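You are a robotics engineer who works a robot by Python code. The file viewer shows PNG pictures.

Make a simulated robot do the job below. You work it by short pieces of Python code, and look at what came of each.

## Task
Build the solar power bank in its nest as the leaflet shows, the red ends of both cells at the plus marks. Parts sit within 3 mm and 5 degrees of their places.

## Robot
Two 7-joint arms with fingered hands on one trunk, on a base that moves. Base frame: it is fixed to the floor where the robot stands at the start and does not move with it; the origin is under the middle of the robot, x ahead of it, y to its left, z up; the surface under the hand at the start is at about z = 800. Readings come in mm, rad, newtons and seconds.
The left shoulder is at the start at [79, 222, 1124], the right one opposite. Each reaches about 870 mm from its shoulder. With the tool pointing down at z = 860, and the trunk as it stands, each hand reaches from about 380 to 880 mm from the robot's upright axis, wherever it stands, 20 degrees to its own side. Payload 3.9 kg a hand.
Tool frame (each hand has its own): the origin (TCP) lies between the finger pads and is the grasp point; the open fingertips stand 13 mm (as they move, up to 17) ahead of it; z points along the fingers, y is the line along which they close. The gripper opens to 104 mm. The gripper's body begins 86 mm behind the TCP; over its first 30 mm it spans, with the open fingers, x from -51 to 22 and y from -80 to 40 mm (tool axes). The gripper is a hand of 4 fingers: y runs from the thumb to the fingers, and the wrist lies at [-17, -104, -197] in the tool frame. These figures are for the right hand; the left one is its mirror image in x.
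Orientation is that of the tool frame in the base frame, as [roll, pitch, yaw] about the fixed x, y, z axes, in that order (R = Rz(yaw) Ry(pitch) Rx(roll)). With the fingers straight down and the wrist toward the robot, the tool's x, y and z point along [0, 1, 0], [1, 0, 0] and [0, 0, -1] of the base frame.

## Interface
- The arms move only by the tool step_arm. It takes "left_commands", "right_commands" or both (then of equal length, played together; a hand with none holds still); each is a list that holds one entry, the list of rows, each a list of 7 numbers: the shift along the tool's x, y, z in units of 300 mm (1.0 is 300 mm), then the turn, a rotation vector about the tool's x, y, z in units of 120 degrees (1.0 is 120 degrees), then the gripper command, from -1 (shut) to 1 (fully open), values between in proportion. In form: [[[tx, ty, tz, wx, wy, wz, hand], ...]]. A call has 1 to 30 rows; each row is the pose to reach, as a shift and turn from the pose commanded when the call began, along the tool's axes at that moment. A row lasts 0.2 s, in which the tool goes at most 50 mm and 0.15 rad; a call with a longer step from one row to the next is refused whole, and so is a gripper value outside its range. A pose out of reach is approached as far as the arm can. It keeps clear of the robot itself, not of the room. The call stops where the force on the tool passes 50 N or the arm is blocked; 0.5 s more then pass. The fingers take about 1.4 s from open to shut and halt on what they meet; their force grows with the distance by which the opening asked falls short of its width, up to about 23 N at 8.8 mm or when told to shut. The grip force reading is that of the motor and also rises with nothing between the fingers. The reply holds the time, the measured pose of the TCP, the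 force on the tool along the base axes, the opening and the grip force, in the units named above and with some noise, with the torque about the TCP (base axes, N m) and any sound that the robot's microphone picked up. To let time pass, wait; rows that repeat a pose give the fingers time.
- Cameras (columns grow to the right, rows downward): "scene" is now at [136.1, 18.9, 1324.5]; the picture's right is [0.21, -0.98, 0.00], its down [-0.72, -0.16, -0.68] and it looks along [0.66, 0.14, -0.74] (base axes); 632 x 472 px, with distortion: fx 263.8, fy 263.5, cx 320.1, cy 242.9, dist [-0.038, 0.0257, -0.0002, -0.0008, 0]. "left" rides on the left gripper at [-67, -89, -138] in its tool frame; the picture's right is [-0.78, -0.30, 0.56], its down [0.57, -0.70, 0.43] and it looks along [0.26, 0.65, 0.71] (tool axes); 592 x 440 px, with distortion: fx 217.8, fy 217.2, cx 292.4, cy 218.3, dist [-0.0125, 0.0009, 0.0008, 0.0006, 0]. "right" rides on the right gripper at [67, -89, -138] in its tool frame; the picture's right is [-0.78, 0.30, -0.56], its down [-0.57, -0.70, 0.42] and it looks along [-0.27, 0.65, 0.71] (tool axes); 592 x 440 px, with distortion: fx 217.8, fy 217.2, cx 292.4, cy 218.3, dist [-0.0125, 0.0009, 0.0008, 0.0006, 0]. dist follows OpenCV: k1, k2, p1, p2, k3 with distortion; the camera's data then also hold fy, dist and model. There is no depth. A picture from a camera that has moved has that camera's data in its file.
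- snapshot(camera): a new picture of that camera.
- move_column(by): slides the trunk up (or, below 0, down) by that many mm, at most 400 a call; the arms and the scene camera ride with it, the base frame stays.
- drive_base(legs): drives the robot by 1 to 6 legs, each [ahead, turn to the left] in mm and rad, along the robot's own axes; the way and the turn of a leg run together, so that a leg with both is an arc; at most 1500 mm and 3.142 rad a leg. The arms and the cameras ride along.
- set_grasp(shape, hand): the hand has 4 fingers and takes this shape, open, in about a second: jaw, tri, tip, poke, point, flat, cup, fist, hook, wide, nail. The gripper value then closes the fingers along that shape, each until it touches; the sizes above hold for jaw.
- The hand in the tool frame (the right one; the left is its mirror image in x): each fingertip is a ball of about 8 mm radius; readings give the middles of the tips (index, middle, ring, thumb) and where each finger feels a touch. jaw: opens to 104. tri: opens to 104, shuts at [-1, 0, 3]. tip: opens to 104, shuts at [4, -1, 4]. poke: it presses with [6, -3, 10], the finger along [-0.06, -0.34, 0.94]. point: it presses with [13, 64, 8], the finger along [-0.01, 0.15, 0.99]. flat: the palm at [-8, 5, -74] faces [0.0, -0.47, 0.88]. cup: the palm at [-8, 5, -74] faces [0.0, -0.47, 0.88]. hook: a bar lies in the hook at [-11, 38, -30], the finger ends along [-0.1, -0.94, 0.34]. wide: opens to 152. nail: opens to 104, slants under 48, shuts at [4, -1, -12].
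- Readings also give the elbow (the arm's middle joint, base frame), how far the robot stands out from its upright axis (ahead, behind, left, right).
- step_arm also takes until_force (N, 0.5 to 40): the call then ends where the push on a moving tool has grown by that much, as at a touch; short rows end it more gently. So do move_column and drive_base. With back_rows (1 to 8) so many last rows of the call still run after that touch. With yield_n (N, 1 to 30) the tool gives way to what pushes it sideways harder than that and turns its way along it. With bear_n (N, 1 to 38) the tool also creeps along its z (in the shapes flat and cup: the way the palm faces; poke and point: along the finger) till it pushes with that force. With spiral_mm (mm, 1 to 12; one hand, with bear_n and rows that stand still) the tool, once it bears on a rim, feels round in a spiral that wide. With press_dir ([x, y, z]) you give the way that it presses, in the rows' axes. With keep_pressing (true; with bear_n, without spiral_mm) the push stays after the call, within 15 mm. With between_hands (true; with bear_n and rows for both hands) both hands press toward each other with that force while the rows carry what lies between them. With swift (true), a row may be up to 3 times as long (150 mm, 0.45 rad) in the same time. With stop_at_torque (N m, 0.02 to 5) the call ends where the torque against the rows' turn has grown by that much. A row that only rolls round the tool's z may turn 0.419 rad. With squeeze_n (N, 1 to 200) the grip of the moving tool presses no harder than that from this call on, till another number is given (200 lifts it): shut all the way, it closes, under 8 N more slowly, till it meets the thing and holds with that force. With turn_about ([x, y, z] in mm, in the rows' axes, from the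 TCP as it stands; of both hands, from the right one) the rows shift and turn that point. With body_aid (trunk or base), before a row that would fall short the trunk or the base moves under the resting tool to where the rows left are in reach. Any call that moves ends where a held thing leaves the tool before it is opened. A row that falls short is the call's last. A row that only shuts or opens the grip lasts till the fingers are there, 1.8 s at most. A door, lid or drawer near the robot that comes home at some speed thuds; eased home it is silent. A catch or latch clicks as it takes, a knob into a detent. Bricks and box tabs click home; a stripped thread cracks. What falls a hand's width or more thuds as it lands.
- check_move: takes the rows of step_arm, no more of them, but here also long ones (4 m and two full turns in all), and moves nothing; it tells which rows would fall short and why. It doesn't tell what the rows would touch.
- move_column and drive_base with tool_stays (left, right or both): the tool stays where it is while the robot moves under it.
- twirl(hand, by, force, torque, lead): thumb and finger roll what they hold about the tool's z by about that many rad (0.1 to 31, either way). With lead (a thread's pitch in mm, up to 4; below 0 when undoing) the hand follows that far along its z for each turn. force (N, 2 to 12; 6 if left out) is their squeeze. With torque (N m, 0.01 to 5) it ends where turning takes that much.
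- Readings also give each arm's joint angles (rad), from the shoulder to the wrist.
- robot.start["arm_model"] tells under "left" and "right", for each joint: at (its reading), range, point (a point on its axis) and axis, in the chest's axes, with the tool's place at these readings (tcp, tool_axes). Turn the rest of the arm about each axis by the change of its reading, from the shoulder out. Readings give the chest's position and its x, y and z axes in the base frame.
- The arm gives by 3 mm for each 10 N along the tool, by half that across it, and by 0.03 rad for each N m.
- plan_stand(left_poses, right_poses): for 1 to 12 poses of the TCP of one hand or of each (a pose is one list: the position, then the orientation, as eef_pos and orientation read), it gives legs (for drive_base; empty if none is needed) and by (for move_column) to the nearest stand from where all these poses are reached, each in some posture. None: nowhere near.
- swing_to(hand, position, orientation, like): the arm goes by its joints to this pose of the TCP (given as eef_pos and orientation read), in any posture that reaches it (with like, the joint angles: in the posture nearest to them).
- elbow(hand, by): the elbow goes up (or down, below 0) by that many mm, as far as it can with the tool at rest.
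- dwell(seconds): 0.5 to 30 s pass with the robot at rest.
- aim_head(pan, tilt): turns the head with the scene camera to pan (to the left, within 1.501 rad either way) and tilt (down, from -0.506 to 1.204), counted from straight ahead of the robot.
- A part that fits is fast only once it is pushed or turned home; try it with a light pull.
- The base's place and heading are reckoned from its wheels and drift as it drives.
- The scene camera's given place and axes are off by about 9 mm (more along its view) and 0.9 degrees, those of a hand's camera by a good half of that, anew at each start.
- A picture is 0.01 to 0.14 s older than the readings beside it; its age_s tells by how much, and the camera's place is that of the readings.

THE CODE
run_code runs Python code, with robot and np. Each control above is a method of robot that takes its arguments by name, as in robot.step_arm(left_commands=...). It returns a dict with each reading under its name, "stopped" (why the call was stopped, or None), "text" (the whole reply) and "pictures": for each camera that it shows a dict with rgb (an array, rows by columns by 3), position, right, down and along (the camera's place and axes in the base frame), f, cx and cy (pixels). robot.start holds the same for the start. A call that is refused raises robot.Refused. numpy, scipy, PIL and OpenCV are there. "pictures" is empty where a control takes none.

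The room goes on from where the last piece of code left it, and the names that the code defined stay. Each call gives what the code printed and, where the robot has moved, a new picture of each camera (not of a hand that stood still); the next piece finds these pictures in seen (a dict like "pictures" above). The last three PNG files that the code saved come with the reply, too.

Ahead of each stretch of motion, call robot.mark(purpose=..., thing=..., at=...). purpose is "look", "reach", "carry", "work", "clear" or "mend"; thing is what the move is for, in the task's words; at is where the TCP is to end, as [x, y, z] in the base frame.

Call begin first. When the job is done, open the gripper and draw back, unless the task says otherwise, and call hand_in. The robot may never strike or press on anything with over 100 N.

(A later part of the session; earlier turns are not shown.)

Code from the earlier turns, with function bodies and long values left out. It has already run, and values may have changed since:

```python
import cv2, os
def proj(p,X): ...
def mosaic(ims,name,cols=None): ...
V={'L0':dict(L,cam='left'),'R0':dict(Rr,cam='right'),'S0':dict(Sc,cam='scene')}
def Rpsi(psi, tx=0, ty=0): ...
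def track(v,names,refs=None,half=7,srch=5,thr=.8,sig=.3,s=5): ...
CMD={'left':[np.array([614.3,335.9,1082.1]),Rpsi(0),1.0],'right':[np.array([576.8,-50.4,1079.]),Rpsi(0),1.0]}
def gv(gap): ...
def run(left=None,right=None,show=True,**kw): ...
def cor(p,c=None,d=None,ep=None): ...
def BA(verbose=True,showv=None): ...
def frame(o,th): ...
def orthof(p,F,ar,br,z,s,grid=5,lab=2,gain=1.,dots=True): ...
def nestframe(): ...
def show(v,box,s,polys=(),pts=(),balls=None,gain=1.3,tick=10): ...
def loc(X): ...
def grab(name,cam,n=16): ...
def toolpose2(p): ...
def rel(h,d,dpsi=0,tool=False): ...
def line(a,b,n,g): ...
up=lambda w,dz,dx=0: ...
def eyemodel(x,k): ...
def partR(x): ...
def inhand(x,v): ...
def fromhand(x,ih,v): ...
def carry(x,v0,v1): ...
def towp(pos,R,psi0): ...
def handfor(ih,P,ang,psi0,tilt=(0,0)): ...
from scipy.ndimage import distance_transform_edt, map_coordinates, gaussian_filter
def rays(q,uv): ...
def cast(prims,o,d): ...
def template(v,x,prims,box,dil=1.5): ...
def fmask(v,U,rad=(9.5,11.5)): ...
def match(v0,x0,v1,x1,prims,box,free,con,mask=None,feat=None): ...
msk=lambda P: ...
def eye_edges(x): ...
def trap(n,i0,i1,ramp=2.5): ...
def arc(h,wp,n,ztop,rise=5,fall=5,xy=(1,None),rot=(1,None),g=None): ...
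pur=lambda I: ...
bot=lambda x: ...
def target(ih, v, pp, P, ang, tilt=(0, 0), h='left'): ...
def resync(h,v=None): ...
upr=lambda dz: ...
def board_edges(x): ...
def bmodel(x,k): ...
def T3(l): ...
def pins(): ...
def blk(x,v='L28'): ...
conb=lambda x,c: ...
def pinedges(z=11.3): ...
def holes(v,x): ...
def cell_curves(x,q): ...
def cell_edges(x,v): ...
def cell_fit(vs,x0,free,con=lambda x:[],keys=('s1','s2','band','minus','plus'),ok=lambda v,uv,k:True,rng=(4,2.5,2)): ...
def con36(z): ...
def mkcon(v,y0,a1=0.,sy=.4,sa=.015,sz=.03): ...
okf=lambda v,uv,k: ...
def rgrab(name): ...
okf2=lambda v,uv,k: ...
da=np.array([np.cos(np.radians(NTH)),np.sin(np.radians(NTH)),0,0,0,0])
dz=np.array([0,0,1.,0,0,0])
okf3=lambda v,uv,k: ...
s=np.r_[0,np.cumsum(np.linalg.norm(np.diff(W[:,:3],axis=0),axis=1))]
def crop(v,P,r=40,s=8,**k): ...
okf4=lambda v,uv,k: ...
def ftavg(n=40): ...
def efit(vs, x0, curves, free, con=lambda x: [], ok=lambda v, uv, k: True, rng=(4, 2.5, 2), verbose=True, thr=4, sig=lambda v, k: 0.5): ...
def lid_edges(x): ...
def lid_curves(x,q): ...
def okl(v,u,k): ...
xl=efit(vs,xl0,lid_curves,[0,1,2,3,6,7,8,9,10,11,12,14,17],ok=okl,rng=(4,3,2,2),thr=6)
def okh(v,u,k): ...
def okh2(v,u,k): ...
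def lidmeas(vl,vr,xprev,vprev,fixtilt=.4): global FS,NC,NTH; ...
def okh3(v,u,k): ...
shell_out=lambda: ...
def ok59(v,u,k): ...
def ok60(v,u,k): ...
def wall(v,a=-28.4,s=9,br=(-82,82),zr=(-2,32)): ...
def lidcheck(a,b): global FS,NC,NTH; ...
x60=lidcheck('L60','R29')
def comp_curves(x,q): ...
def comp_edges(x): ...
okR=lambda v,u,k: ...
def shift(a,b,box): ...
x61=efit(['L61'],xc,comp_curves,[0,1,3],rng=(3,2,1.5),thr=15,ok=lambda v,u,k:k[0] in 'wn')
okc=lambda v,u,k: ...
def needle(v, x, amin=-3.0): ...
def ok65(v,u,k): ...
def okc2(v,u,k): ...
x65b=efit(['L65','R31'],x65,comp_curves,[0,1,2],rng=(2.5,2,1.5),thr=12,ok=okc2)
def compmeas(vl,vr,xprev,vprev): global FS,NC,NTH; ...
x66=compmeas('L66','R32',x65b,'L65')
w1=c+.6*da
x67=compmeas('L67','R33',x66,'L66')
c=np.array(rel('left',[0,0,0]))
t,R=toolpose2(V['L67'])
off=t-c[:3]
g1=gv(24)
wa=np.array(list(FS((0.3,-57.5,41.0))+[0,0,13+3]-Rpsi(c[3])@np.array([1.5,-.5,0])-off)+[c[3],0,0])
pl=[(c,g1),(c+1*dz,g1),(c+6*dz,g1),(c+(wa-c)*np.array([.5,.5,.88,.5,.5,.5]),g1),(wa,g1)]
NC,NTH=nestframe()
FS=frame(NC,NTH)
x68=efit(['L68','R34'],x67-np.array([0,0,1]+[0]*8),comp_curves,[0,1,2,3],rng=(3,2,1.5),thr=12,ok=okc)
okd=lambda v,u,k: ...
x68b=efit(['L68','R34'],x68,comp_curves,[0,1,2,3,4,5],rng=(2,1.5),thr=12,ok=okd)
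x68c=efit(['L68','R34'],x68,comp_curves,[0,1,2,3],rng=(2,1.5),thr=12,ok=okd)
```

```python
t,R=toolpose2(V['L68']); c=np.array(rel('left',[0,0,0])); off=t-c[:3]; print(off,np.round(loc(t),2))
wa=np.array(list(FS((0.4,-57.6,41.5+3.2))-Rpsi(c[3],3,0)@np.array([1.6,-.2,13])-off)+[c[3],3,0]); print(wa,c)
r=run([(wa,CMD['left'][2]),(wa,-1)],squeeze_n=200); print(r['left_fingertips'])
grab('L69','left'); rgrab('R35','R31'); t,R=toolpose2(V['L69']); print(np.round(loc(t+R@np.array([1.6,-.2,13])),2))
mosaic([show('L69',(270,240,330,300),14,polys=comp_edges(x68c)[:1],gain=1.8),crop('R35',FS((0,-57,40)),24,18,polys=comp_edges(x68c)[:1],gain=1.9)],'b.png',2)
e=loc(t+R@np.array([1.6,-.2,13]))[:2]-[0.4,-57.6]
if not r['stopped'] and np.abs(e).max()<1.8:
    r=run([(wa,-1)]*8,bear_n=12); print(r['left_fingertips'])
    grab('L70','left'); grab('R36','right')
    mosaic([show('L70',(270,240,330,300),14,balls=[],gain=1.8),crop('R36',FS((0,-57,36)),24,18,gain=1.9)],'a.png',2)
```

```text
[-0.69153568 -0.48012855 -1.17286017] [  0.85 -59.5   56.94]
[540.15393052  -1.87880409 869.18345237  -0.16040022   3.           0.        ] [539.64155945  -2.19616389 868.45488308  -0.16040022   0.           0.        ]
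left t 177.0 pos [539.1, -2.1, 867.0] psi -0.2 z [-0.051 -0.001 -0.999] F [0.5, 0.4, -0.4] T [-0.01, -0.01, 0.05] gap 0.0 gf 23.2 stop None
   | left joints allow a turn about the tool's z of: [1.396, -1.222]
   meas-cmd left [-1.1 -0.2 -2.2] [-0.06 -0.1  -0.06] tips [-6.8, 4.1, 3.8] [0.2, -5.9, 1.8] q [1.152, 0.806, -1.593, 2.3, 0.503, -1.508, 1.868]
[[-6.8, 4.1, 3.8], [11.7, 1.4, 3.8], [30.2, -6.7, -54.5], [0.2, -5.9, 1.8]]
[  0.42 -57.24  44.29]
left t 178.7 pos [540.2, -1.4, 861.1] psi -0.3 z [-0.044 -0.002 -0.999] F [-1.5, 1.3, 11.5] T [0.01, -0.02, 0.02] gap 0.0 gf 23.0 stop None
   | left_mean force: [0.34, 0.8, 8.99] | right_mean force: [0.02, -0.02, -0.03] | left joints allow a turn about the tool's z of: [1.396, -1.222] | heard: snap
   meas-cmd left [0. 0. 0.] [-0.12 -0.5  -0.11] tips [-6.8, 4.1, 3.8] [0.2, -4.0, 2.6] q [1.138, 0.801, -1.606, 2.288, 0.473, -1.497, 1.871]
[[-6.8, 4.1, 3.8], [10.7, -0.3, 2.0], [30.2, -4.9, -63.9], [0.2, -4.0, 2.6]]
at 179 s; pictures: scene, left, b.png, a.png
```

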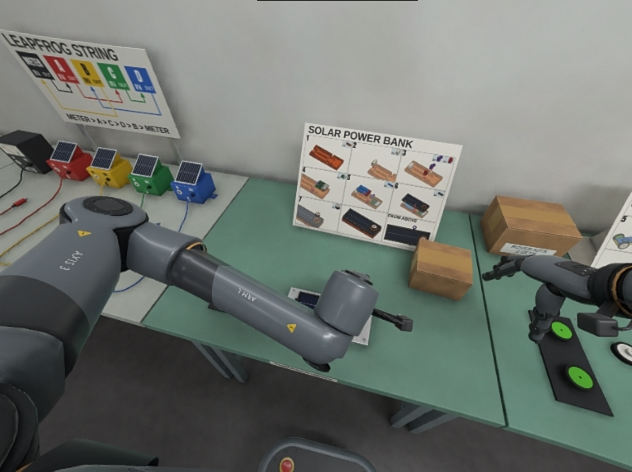

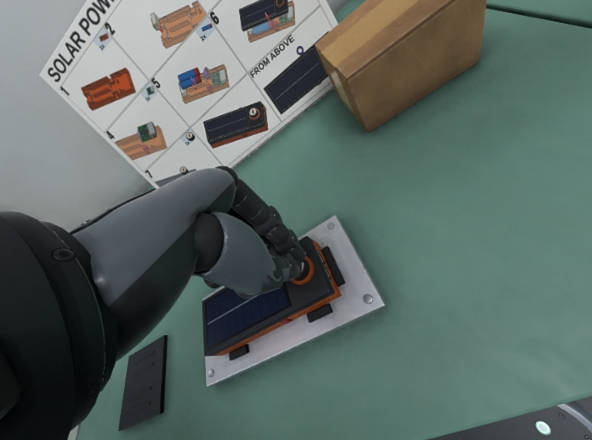

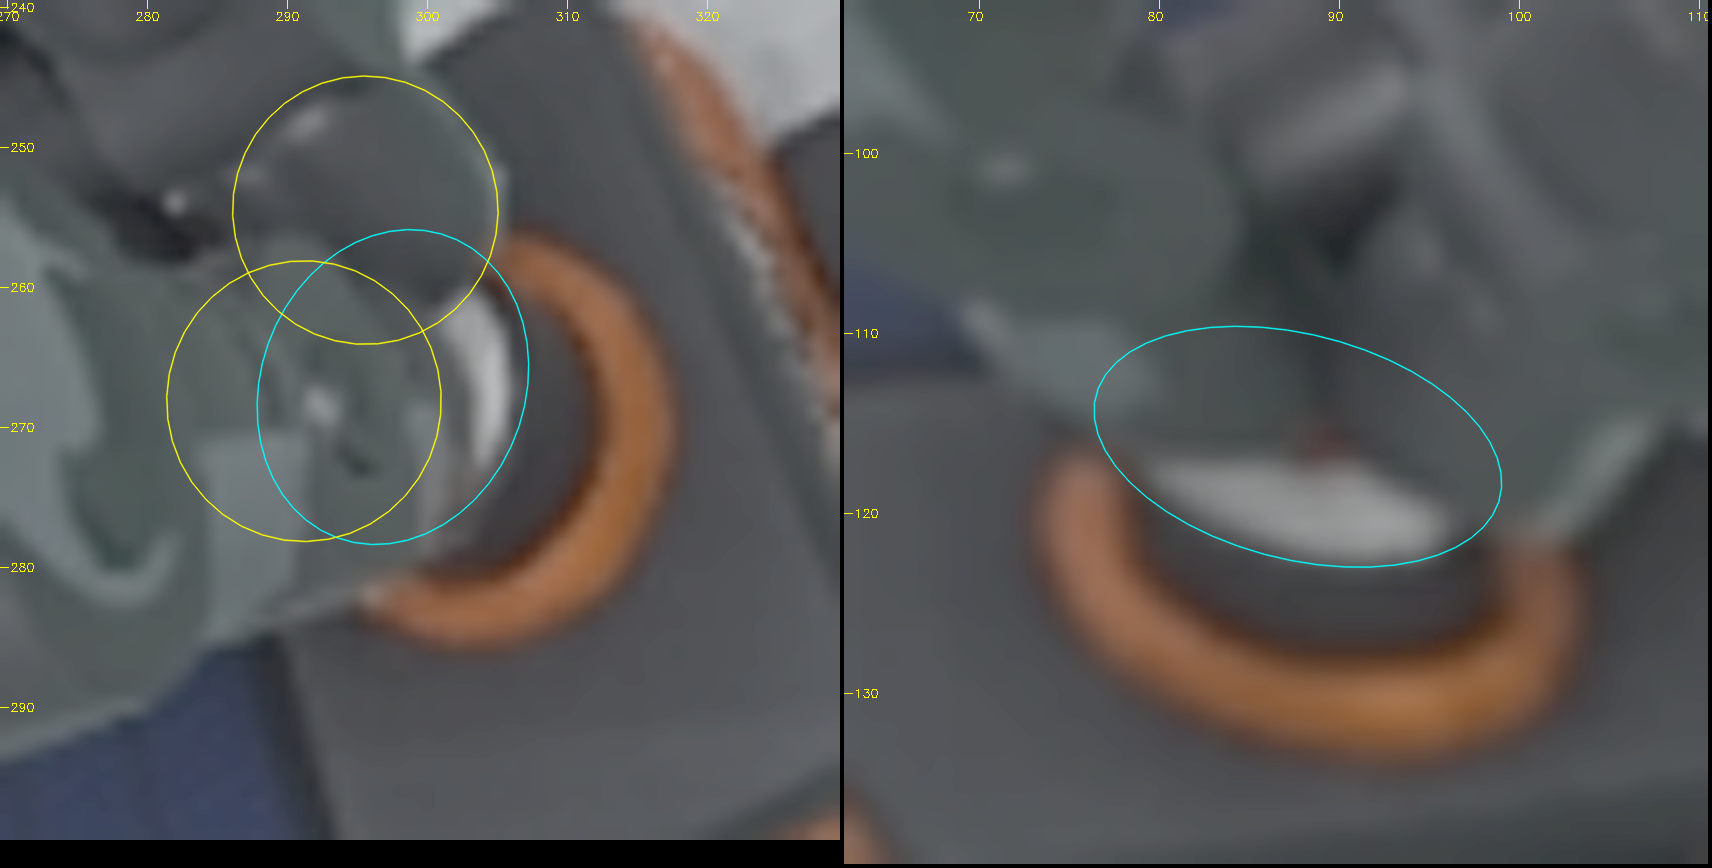

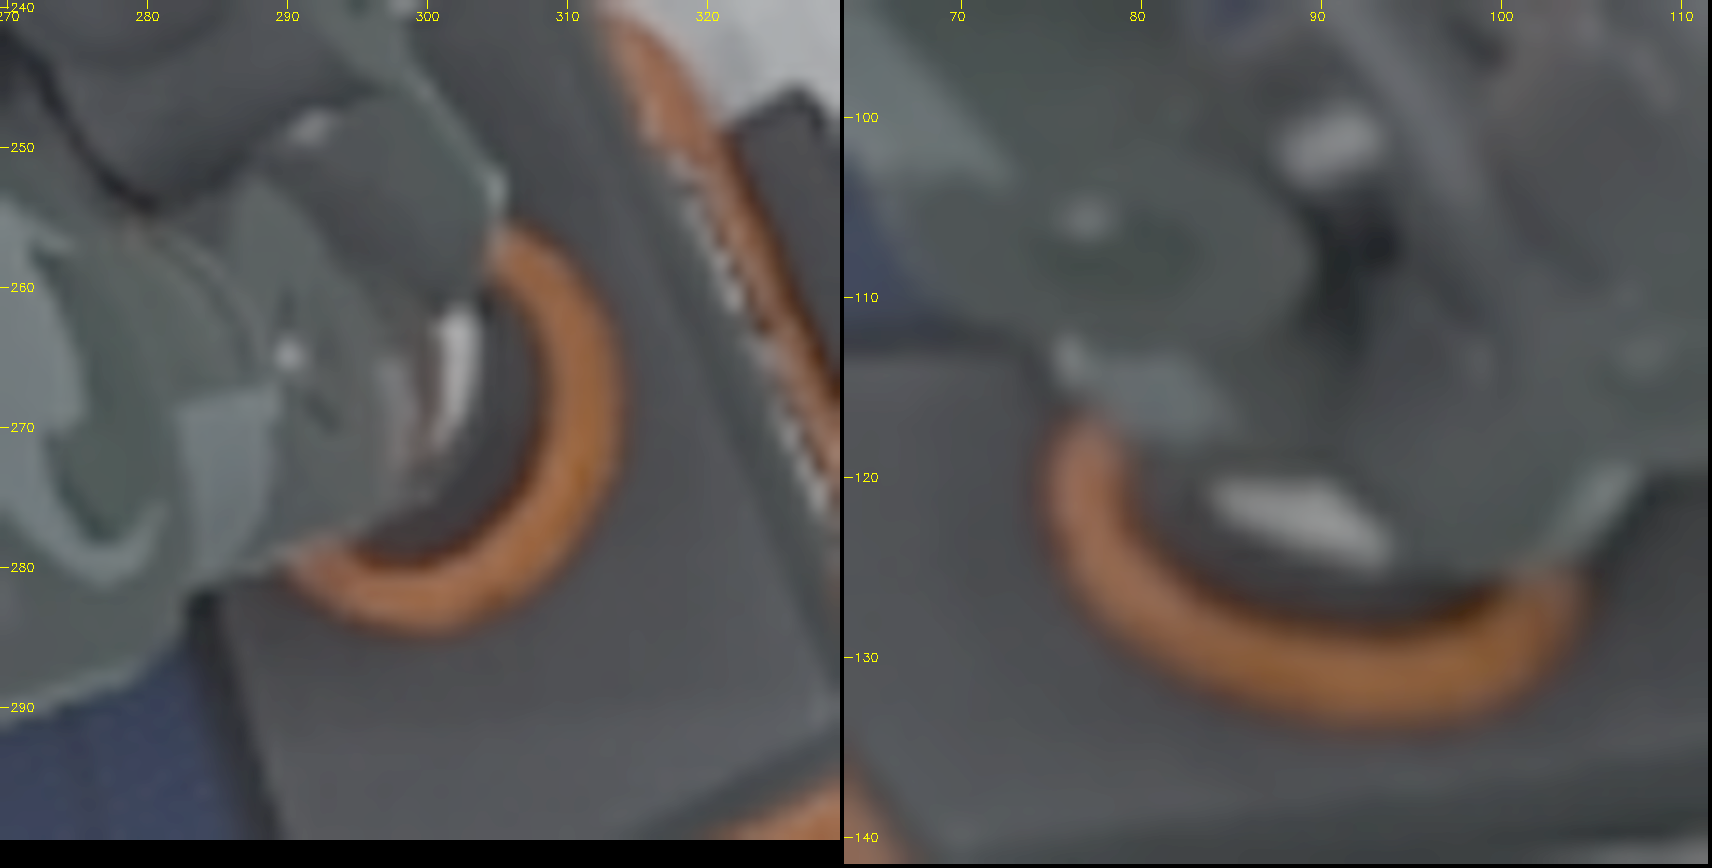

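```python
CMD['left'][0]=CMD['left'][0]-np.array([0,0,3.5])
robot.mark(purpose='clear',thing='compass',at=[541,58,872])
c=np.array(rel('left',[0,0,0])); w=np.array([541.3,58,872,-2.6,0,0])
F=[(0,4.5),(0,11),(.08,16),(.3,18),(.58,18),(.82,17),(.96,15.5),(1,w[2]-c[2])]
pl=[]
for i,(f,z) in enumerate(F):
    q=c+(w-c)*f; q[2]=c[2]+z; pl.append((q,-1 if i<2 else -1+(gv(74)+1)*min(1,(i-1)/5)))
r=run(pl); resync('left')
grab('L71','left'); grab('R37','right'); grab('S14','scene')
track('L71',['pNL','pFR','pNR','pFL','sFR','sNR'],refs=['L6','L7','L9','L37','L39','L42'])
track('R37',['pNL','pFR','pNR','pFL','sFR','sNR'],refs=['R3','R16']); BA(False); NC,NTH=nestframe(); FS=frame(NC,NTH)
x71=efit(['L71','R37'],x68c-np.array([0,0,3.3]+[0]*8),comp_curves,[0,1,2,3],rng=(3,2,1.5),thr=12,ok=okc); print(np.round(loc(x71[:3]),2))
print(needle('L71',x71,-8),needle('R37',x71,-8),NTH)
mosaic([show('L71',(240,190,440,380),5,balls=[],gain=1.5,tick=20),crop('R37',FS((0,-10,22)),70,7,gain=1.7)],'a.png',2)
mosaic([orthof(V[v],FS,(-16,16),(-74,-42),loc(x71[:3])[2],20,grid=5,gain=1.2) for v in('L71','R37')],'b.png',2)
mosaic([wall(v) for v in ('L58','L60','L71')],'c.png',1)
```

```text
left t 180.8 pos [540.4, 57.6, 868.9] psi -2.8 z [-0.004  0.    -1.   ] F [-0.5, 0.1, 0.3] T [0.01, 0.02, 0.01] gap 72.0 gf 0.0 stop None
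   | left joints allow a turn about the tool's z of: [1.222, -1.222]
   meas-cmd left [-0.9 -0.4 -3.1] [ 0.01  0.21 -0.2 ] tips [-11.2, 42.8, 4.2] [0.3, -42.0, 3.9] q [1.086, 1.045, -1.632, 2.421, 0.354, -1.384, 1.796]
L71 pNL 0.99 (0.1 0.1); pFR 1.00 (0.6 -0.2); sFR 0.96 (0.8 -0.4)
R37 pFR 1.00 (0.1 -1.0); pNR 1.00 (0.0 -0.9); sFR 0.98 (0.5 0.3); sNR 0.99 (0.9 -0.5)
efit [538.91, -0.37, 849.16, -6.63, 0.12, -0.12, 9.92, 10.1, 8.61, 8.47, 1.96] 
   L71.w:32/-0.1 L71.n11:6/-0.0 L71.n1-1:6/0.1 L71.n-11:6/0.1 L71.n-1-1:6/-0.0 R37.w:32/-0.3 R37.n11:5/-0.2 R37.n1-1:6/-0.5 R37.n-11:6/-0.4 R37.n-1-1:6/-0.2
[  0.71 -57.2   38.82]
(np.float64(-5.831639363378269), array([ 0.12, -0.  ]), 5.0) (np.float64(-7.594134123522585), array([0.16, 0.04]), 4.2) -2.582025851546564
at 181 s; pictures: scene, left, a.png, b.png, c.png
```

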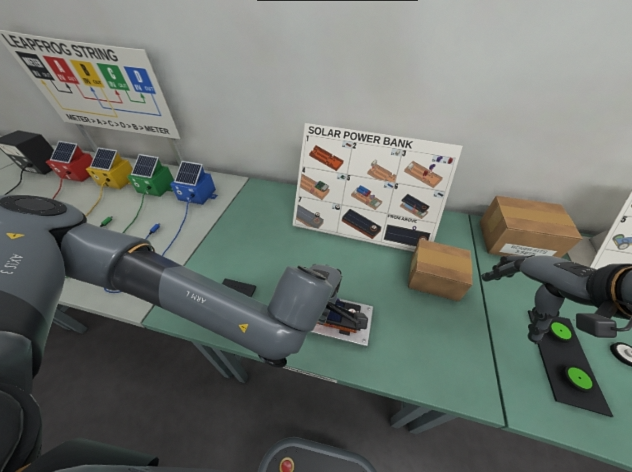

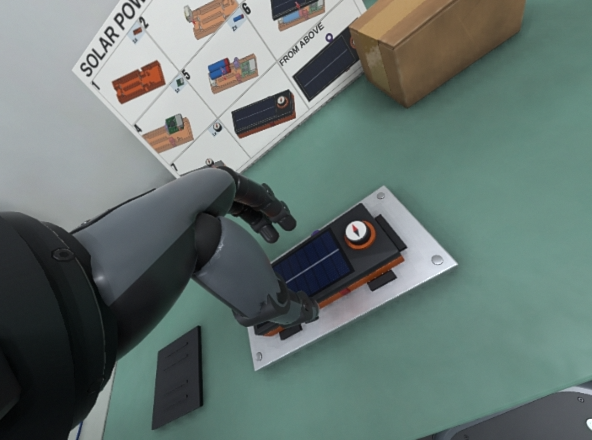

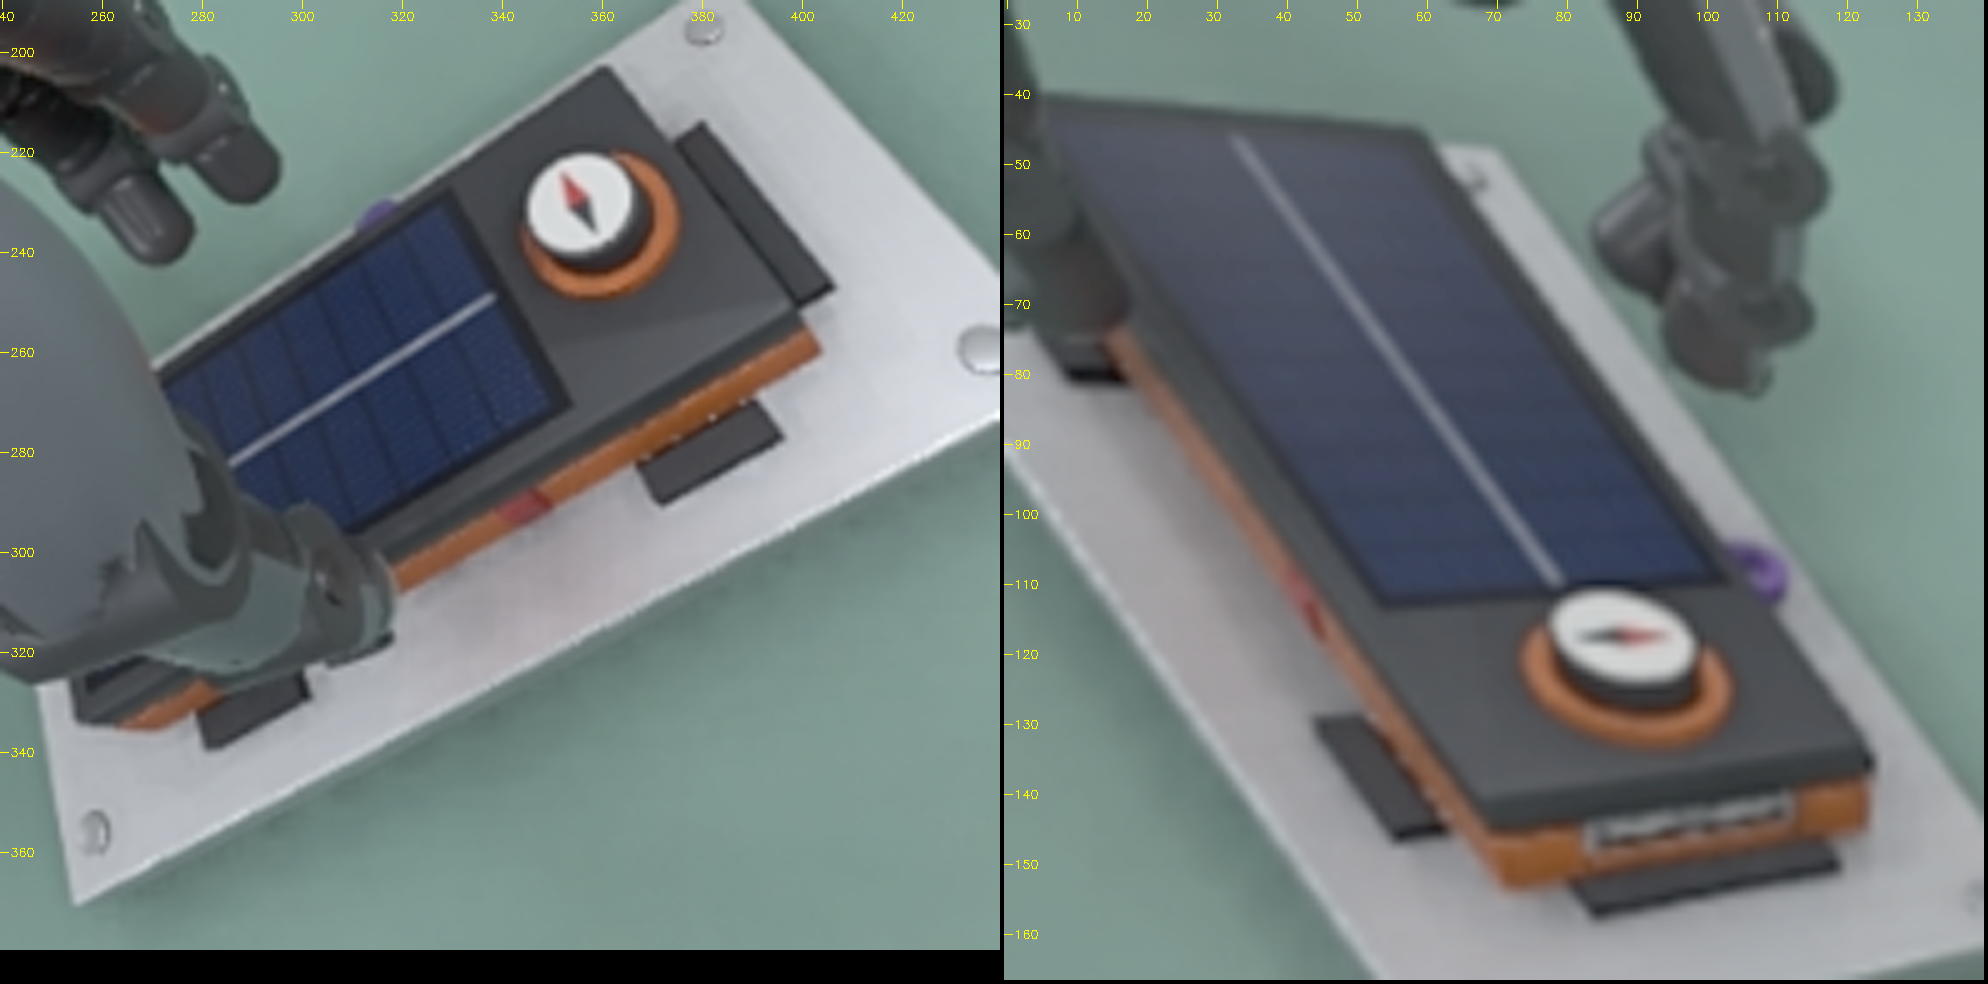

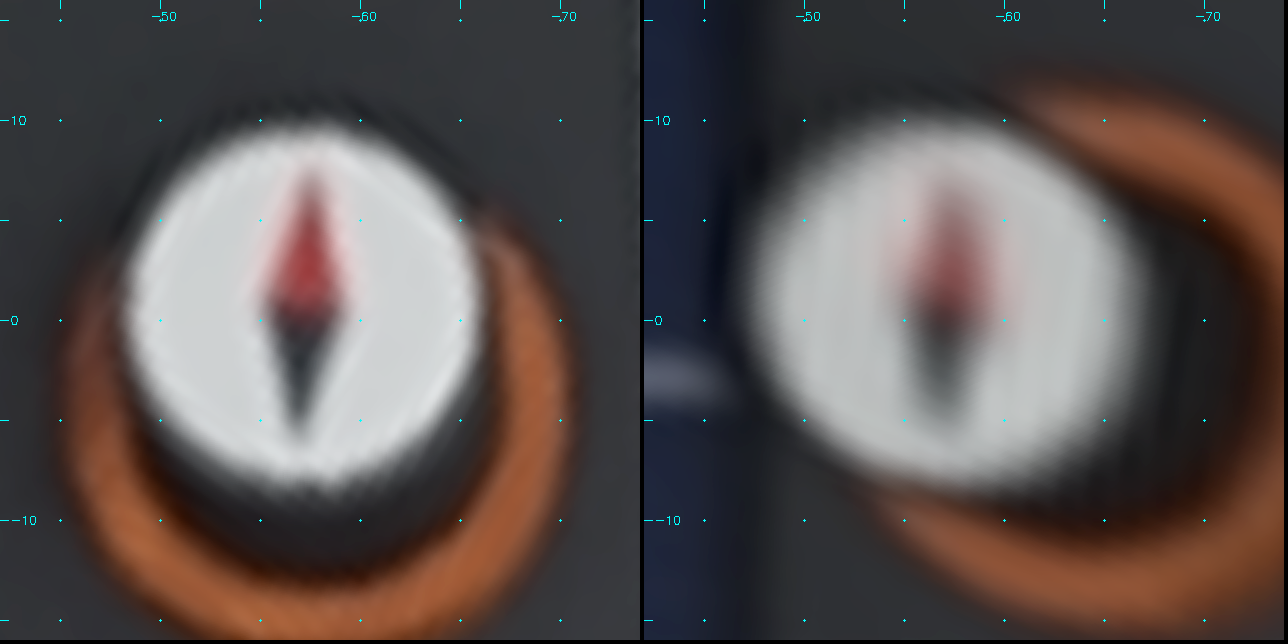

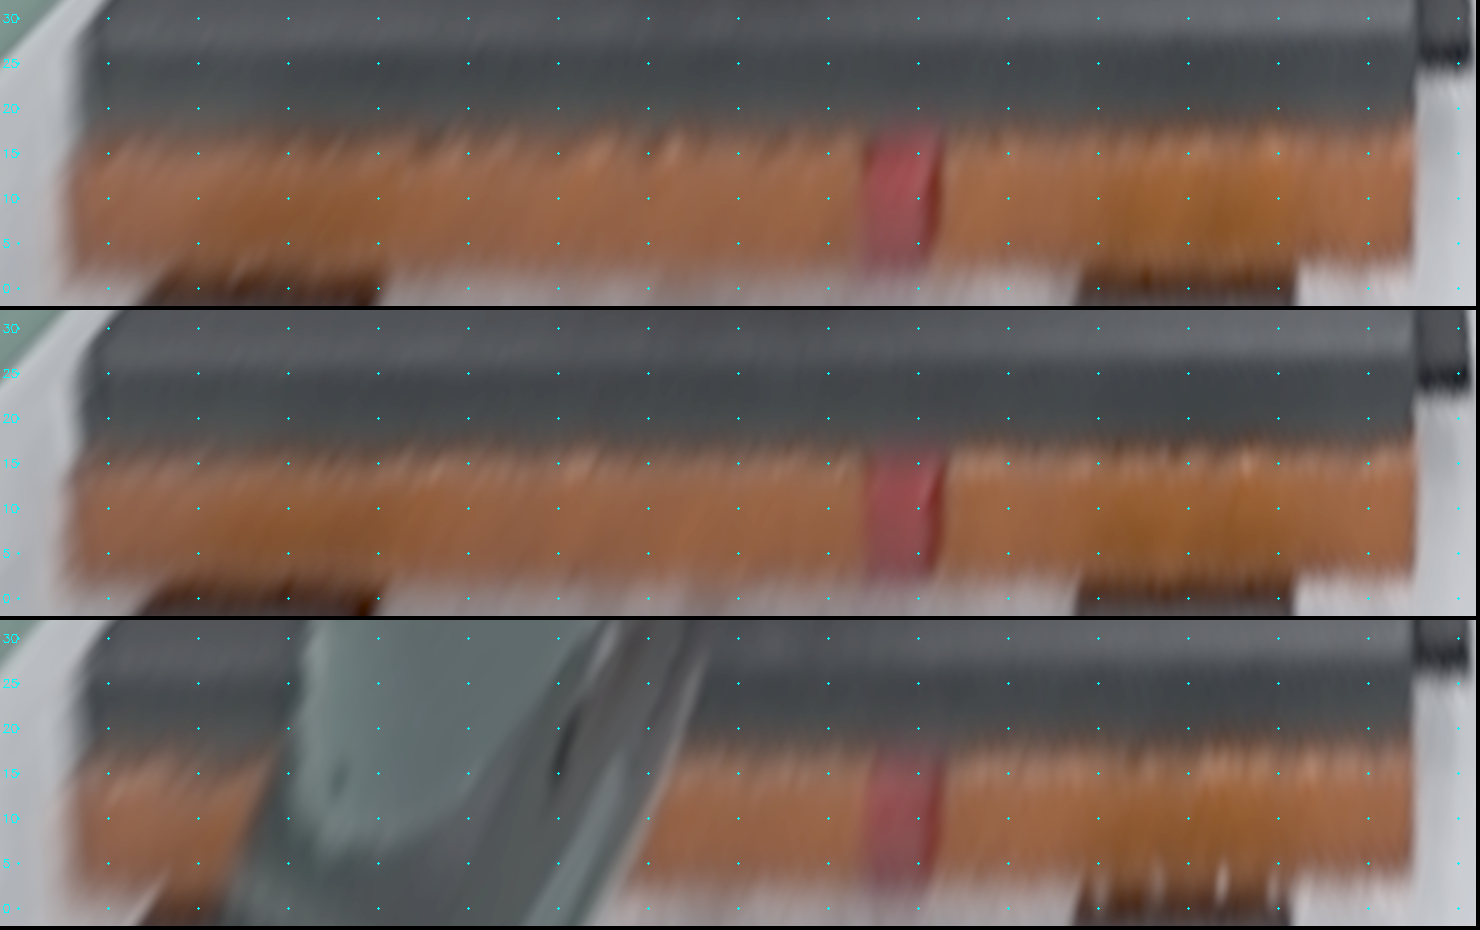

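```python
def ok72(v,u,k):
    if v[0]=='L':
        ur=proj(cor(V[v]),FS((0,-8,27)))[0]
        return k=='p0' or (k in('l+','l-') and u[0]>max(308,ur)) or (k=='a+' and u[0]>325) or (k=='b+' and u[1]>326) or (k=='a-' and u[0]>350)
    return (k in('l+','l-') and u[1]>96) or (k=='a+' and 112<u[1]<130) or (k=='b+' and 40<u[0]<58) or (k=='b-' and u[0]>112) or k=='p0'
def lid_curves2(x,q):
    C=lid_curves(x,q); C.pop('ro'); C.pop('ri'); Rp=partR(x); W,L=x[6:8]; t=np.linspace(-1,1,25); t2=np.linspace(-1,1,11); E=lambda a,b,z:np.stack(np.broadcast_arrays(a,b,z),-1).astype(float)
    o=Rp.T@(q['position']-x[:3])
    if o[1]<-L-50: C['tb']=(x[:3]+E(t2*(W-5),-L,0)@Rp.T,x[:3]+E(t2*(W-5),-L+2,0)@Rp.T,'lum')
    return C
ok73=lambda v,u,k: k=='tb' or ok72(v,u,k)
for a,b in(('L58','R27'),('L59','R28'),('L60','R29'),('L71','R37')):
    x=efit([a,b],x60,lid_curves2,[0,1,2,3,4,5],ok=ok73,rng=(3,2,2),thr=4,con=lambda z:[z[5]/.3,z[4]/.5]); print('   ==',a,np.round(loc(x[:3]),2),np.round(x[3:6],2))
for v in('R27','R28','R29','R30'):
    print(v,'block',shift('R37',v,(78,150,124,160)),'shell',shift('R37',v,(66,148,80,157)),'lid front',shift('R37',v,(92,133,122,140)),'seam',shift('R37',v,(70,141,81,149)),'far end',shift('R37',v,(44,41,59,49)),'blockNL',shift('R37',v,(3,77,14,85)))
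mosaic([show(v,(55,125,135,160),10,balls=[],gain=1.8) for v in ('R27','R28','R30','R37')],'a.png',2)
```

```text
efit [540.88, 55.51, 839.16, -2.68, 0.09, 0.06, 28.72, 74.46, -56.52, 12.93, 10.23, 3.5, 11.03, 25.0, -37.32, 71.0, 0.3, 0.86] 
   L58.a+:6/0.1 L58.b+:1/0.1 L58.a-:7/-0.1 L58.l+:5/-0.2 L58.l-:5/-0.1 L58.p0:11/0.0 R27.a+:5/0.1 R27.b+:3/0.1 R27.b-:2/-0.1 R27.l+:4/0.3 R27.l-:4/0.5 R27.p0:7/0.0 R27.tb:11/-0.1
   == L58 [ 0.16 -1.28 28.82] [-2.68  0.09  0.06]
efit [541.1, 55.94, 837.44, -2.57, 0.21, 0.08, 28.72, 74.46, -56.52, 12.93, 10.23, 3.5, 11.03, 25.0, -37.32, 71.0, 0.3, 0.86] 
   L59.a+:5/0.2 L59.b+:1/0.2 L59.a-:7/0.0 L59.l+:5/-0.2 L59.l-:5/-0.1 L59.p0:11/-0.0 R28.a+:4/0.1 R28.b+:4/-0.0 R28.b-:3/0.3 R28.l+:5/0.2 R28.l-:5/0.5 R28.p0:8/-0.0 R28.tb:11/-0.1
   == L59 [ 0.36 -0.85 27.1 ] [-2.57  0.21  0.08]
efit [541.12, 55.68, 837.61, -2.58, 0.17, 0.14, 28.72, 74.46, -56.52, 12.93, 10.23, 3.5, 11.03, 25.0, -37.32, 71.0, 0.3, 0.86] 
   L60.a+:5/0.2 L60.b+:1/-0.1 L60.a-:7/-0.0 L60.l+:5/-0.2 L60.l-:5/-0.2 L60.p0:11/-0.0 R29.a+:4/0.1 R29.b+:4/0.1 R29.b-:3/0.3 R29.l+:5/0.2 R29.l-:5/0.5 R29.p0:7/-0.0 R29.tb:11/-0.1
   == L60 [ 0.39 -1.1  27.27] [-2.58  0.17  0.14]
efit [541.38, 56.03, 837.56, -2.44, 0.23, 0.22, 28.72, 74.46, -56.52, 12.93, 10.23, 3.5, 11.03, 25.0, -37.32, 71.0, 0.3, 0.86] 
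   L71.a+:7/0.2 L71.b+:1/0.0 L71.a-:8/0.1 L71.l+:5/-0.2 L71.l-:5/-0.1 L71.p0:11/-0.0 R37.a+:5/0.2 R37.b+:3/0.1 R37.b-:2/0.3 R37.l+:5/0.3 R37.l-:5/0.5 R37.p0:10/0.2 R37.tb:11/-0.1
   == L71 [ 0.63 -0.74 27.22] [-2.44  0.23  0.22]
R27 block [0.07 0.05] shell [0.07 0.08] lid front [ 0.19 -0.71] seam [ 0.25 -0.39] far end [ 0.05 -0.87] blockNL [0.1  0.09]
R28 block [0.67 0.21] shell [0.1 0.1] lid front [0.11 0.42] seam [0.   0.52] far end [0.09 0.56] blockNL [0.26 0.06]
R29 block [2.13 0.36] shell [0.1  0.12] lid front [0.19 0.97] seam [0.07 0.3 ] far end [0.1  1.16] blockNL [ 0.19 -0.23]
R30 block [0.07 0.09] shell [0.06 0.27] lid front [0.08 0.11] seam [0.1 0.1] far end [0.07 0.11] blockNL [0.08 0.07]
at 181 s; pictures: a.png
```

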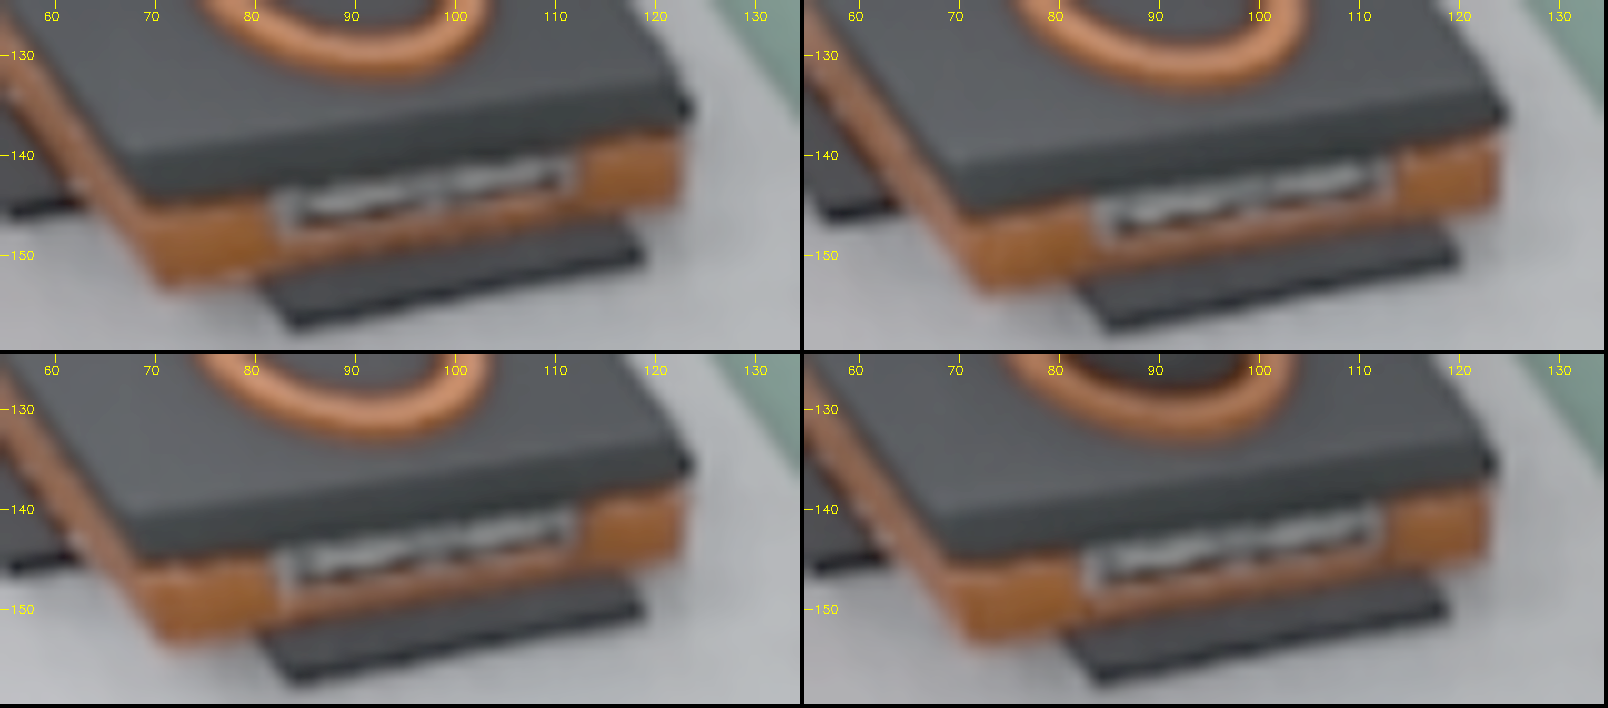

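```python
okq=lambda v,u,k: k in('ro','ri') or ok72(v,u,k)
for a,b in(('L58','R27'),('L59','R28'),('L60','R29')):
    x=efit([a,b],x60,lid_curves,[0,1,2,3,8,9,10,11],ok=okq,rng=(3,2,2),thr=4,verbose=False); print('   ==',a,np.round(loc(x[:3]),2),np.round(x[3:12],2))
# ring from the table views, where the cameras stood on opposite sides
okz=lambda v,u,k:(okl(v,u,k) if v not in('L51','L52','L53') else okh(v,u,k))
for v in('L51','L52','L53'):
    pass
x=efit(['L32','L33','L34','L51','L52'],xl,lid_curves,[0,1,2,3,8,9,10,11,12,14],ok=okz,rng=(3,2,2),thr=5,verbose=False); print(np.round(x[:15],2))
# compass: side height seen now
x71b=efit(['L71','R37'],x71,comp_curves,[0,1,2,4,5,8],rng=(2,1.5),thr=12,ok=lambda v,u,k:k=='w'); print(np.round(loc(x71b[:3]),2))
for v in('L61','L62'):
    x=efit([v],x61,comp_curves,[0,1,7],rng=(2,1.5),thr=6,ok=lambda v,u,k:k in('w','bot'),verbose=False); print(v,np.round(x[:8],2))
ims=[]
for hr in(3.,4.5):
    xr=np.array(list(FS((0.63,-.74,27.2)))+[-2.5,0,0]+list(xl[6:])); xr[11]=hr
    ims+=[crop('L71',FS((0,-57,32)),22,16,polys=comp_edges(x71)[:1]+lid_edges(xr)[6:8],gain=1.7),crop('R37',FS((0,-57,32)),22,16,polys=comp_edges(x71)[:1]+lid_edges(xr)[6:8],gain=1.7)]
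mosaic(ims,'a.png',2)
```

```text
== L58 [ 0.21 -1.23 28.77] [ -2.65   0.22  -0.02  28.72  74.46 -56.46  13.07  10.09   3.53]
   == L59 [ 0.34 -0.85 27.19] [ -2.62   0.22  -0.02  28.72  74.46 -56.42  13.12  10.08   3.27]
   == L60 [ 0.42 -1.07 27.28] [ -2.63   0.22  -0.02  28.72  74.46 -56.44  13.12  10.1    3.4 ]
[710.4  411.89 810.08 -84.93   0.     0.    28.72  74.46 -56.33  13.1   10.37   3.31  12.64  25.   -37.08]
efit [538.94, -0.37, 849.13, -6.63, 3.18, -0.98, 9.92, 10.1, 8.66, 8.47, 1.96] 
   L71.w:32/0.1 R37.w:32/-0.1
[  0.74 -57.19  38.79]
L61 [ 528.22  391.31  810.17 -105.37    0.      0.      9.92    9.86]
L62 [ 528.84  390.64  810.17 -105.37    0.      0.      9.92   10.22]
at 181 s; pictures: a.png
```

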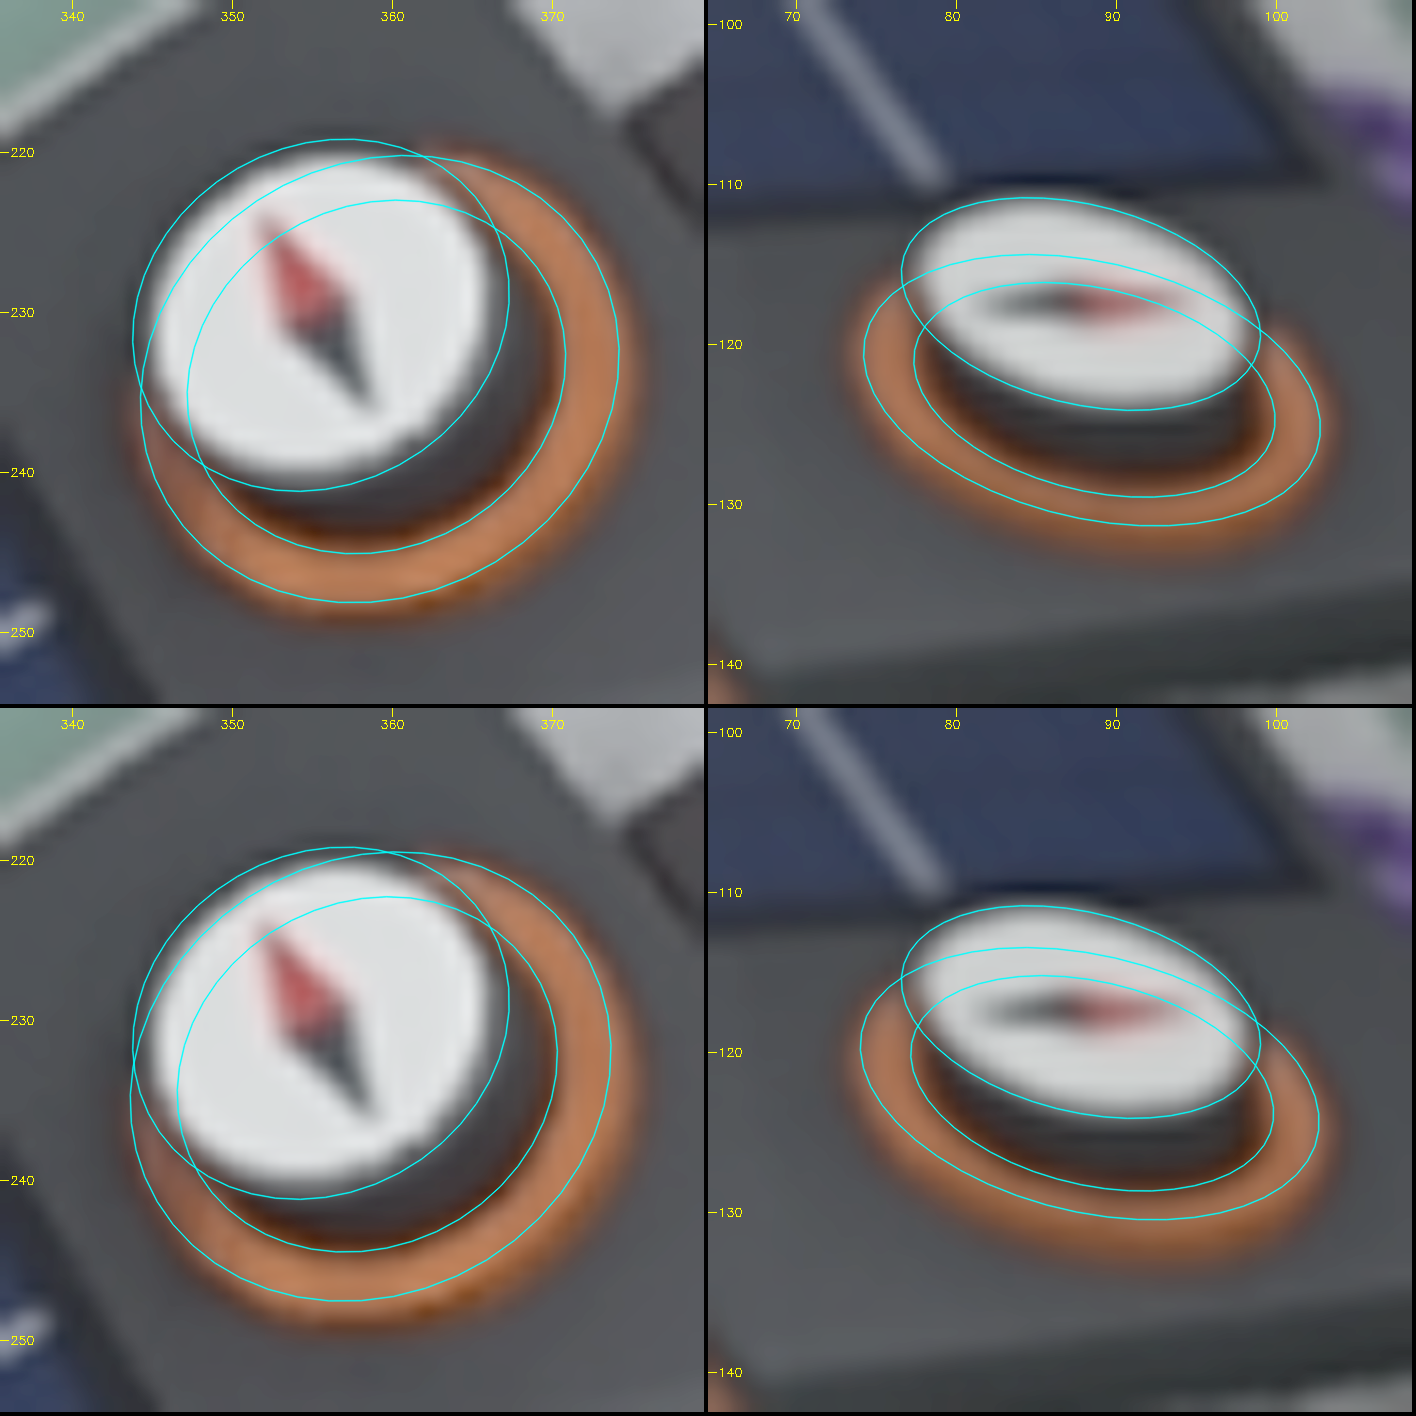

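```python
track('L70',['pNL','pFR','pNR','pFL','sFR','sNR'],refs=['L6','L7','L9','L37','L39','L42'])
track('R36',['pNL','pFR','pNR','pFL'],refs=['R3','R16']); BA(False); NC,NTH=nestframe(); FS=frame(NC,NTH)
# profiles across the compass front in the right camera (column through the ring centre)
import matplotlib; matplotlib.use('Agg'); import matplotlib.pyplot as plt
fig,ax=plt.subplots(2,1,figsize=(11,10))
for v in('R30','R34','R35','R36','R37'):
    zz=np.arange(15,52,.1); P=FS(np.c_[0*zz-3,0*zz-57.3-8.1,zz]); uv=proj(cor(V[v]),P)
    ax[0].plot(zz,map_coordinates(V[v]['rgb'].astype(float).mean(-1),uv.T[::-1],order=3),label=v)
for v in('L68','L69','L70','L71'):
    zz=np.arange(15,52,.1); P=FS(np.c_[0*zz-3,0*zz-57.3-8.1,zz]); uv=proj(cor(V[v]),P)
    ax[1].plot(zz,map_coordinates(V[v]['rgb'].astype(float).mean(-1),uv.T[::-1],order=3),label=v)
for a in ax: a.legend(); a.grid(); a.set_xticks(np.arange(15,52,2))
fig.savefig('a.png',dpi=90)
# super-resolved leaflet panel
ref='L50'; box=(222,55,306,128); s=12
def up_(v,box,s):
    return cv2.resize(V[v]['rgb'][box[1]:box[3],box[0]:box[2]].astype(np.float32),None,fx=s,fy=s,interpolation=cv2.INTER_CUBIC)
print([ (v,np.round(cor(V[v])['position'])) for v in('L41','L50','L59','L67','L70')])
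mosaic([up_('L50',box,s).clip(0,255).astype(np.uint8)],'b.png',1)
```

```text
L70 pNL 0.99 (0.9 2.3); pFR 0.99 (1.1 1.3); sFR 0.91 (1.2 0.8)
R36 pFR 1.00 (-0.5 -1.3); pNR 0.99 (-0.6 -1.6)
Traceback (most recent call last):
  File "code149", line 4, in <module>
    import matplotlib; matplotlib.use('Agg'); import matplotlib.pyplot as plt
    ^^^^^^^^^^^^^^^^^
ModuleNotFoundError: No module named 'matplotlib'
at 181 s; pictures: none, as the robot has not moved
```

```python
def face(v,b=-57.3-8.1,s=12,ar=(-22,22),zr=(8,52)):
    A,Z=np.meshgrid(ar[0]+np.arange(int((ar[1]-ar[0])*s))/s,zr[1]-np.arange(int((zr[1]-zr[0])*s))/s)
    uv=proj(cor(V[v]),FS(np.stack([A,0*A+b,Z],-1))).astype(np.float32); im=cv2.remap(V[v]['rgb'],uv[...,0],uv[...,1],cv2.INTER_CUBIC)
    im=np.clip(255*(im/255.)**(1/1.6),0,255).astype(np.uint8)
    for z in range(10,52,2):
        r=int((zr[1]-z)*s); cv2.putText(im,str(z),(2,r+4),0,.4,(0,255,255),1)
        for a in range(-15,21,5): cv2.circle(im,(int((a-ar[0])*s),r),1,(0,255,255),-1)
    cv2.putText(im,v,(60,15),0,.5,(0,255,255),1); return im
mosaic([face(v,s=10) for v in('R34','R35','R36','R37','L68','L69','L70','L71')],'a.png',4)
def edge(v,a=-2.):
    zz=np.arange(15,52,.05); P=FS(np.c_[0*zz+a,0*zz-57.3-8.1,zz]); uv=proj(cor(V[v]),P); I=V[v]['rgb'].astype(float)
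    g=gaussian_filter(map_coordinates(I[...,1],uv.T[::-1],order=3),6); o=gaussian_filter(map_coordinates(I[...,0]-I[...,2],uv.T[::-1],order=3),6)
    m=zz>33; zt=zz[m][np.gradient(g)[m].argmax()]; m=(zz<33)&(zz>17); w=np.clip(o[m]-o[m].max()*.4,0,None); return round(zt,2),round((w*zz[m]).sum()/w.sum(),2),round(zt-(w*zz[m]).sum()/w.sum(),2)
for v in('R34','R35','R36','R37','L68','L69','L70','L71'): print(v,edge(v),edge(v,0.))
box=(222,55,306,128); s=12
mosaic([cv2.resize(V['L50']['rgb'][box[1]:box[3],box[0]:box[2]],None,fx=s,fy=s,interpolation=cv2.INTER_CUBIC)],'b.png',1)
```

```text
R34 (np.float64(40.65), np.float64(26.8), np.float64(13.85)) (np.float64(40.1), np.float64(26.3), np.float64(13.8))
R35 (np.float64(40.5), np.float64(26.5), np.float64(14.0)) (np.float64(40.0), np.float64(26.05), np.float64(13.95))
R36 (np.float64(38.5), np.float64(26.17), np.float64(12.33)) (np.float64(36.75), np.float64(25.55), np.float64(11.2))
R37 (np.float64(49.65), np.float64(26.02), np.float64(23.63)) (np.float64(49.1), np.float64(25.56), np.float64(23.54))
L68 (np.float64(39.9), np.float64(23.42), np.float64(16.48)) (np.float64(40.45), np.float64(21.97), np.float64(18.48))
L69 (np.float64(40.9), np.float64(22.79), np.float64(18.11)) (np.float64(39.45), np.float64(21.62), np.float64(17.83))
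L70 (np.float64(37.7), np.float64(23.16), np.float64(14.54)) (np.float64(36.3), np.float64(21.65), np.float64(14.65))
L71 (np.float64(38.55), np.float64(20.29), np.float64(18.26)) (np.float64(35.1), np.float64(18.81), np.float64(16.29))
at 181 s; pictures: a.png, b.png
```

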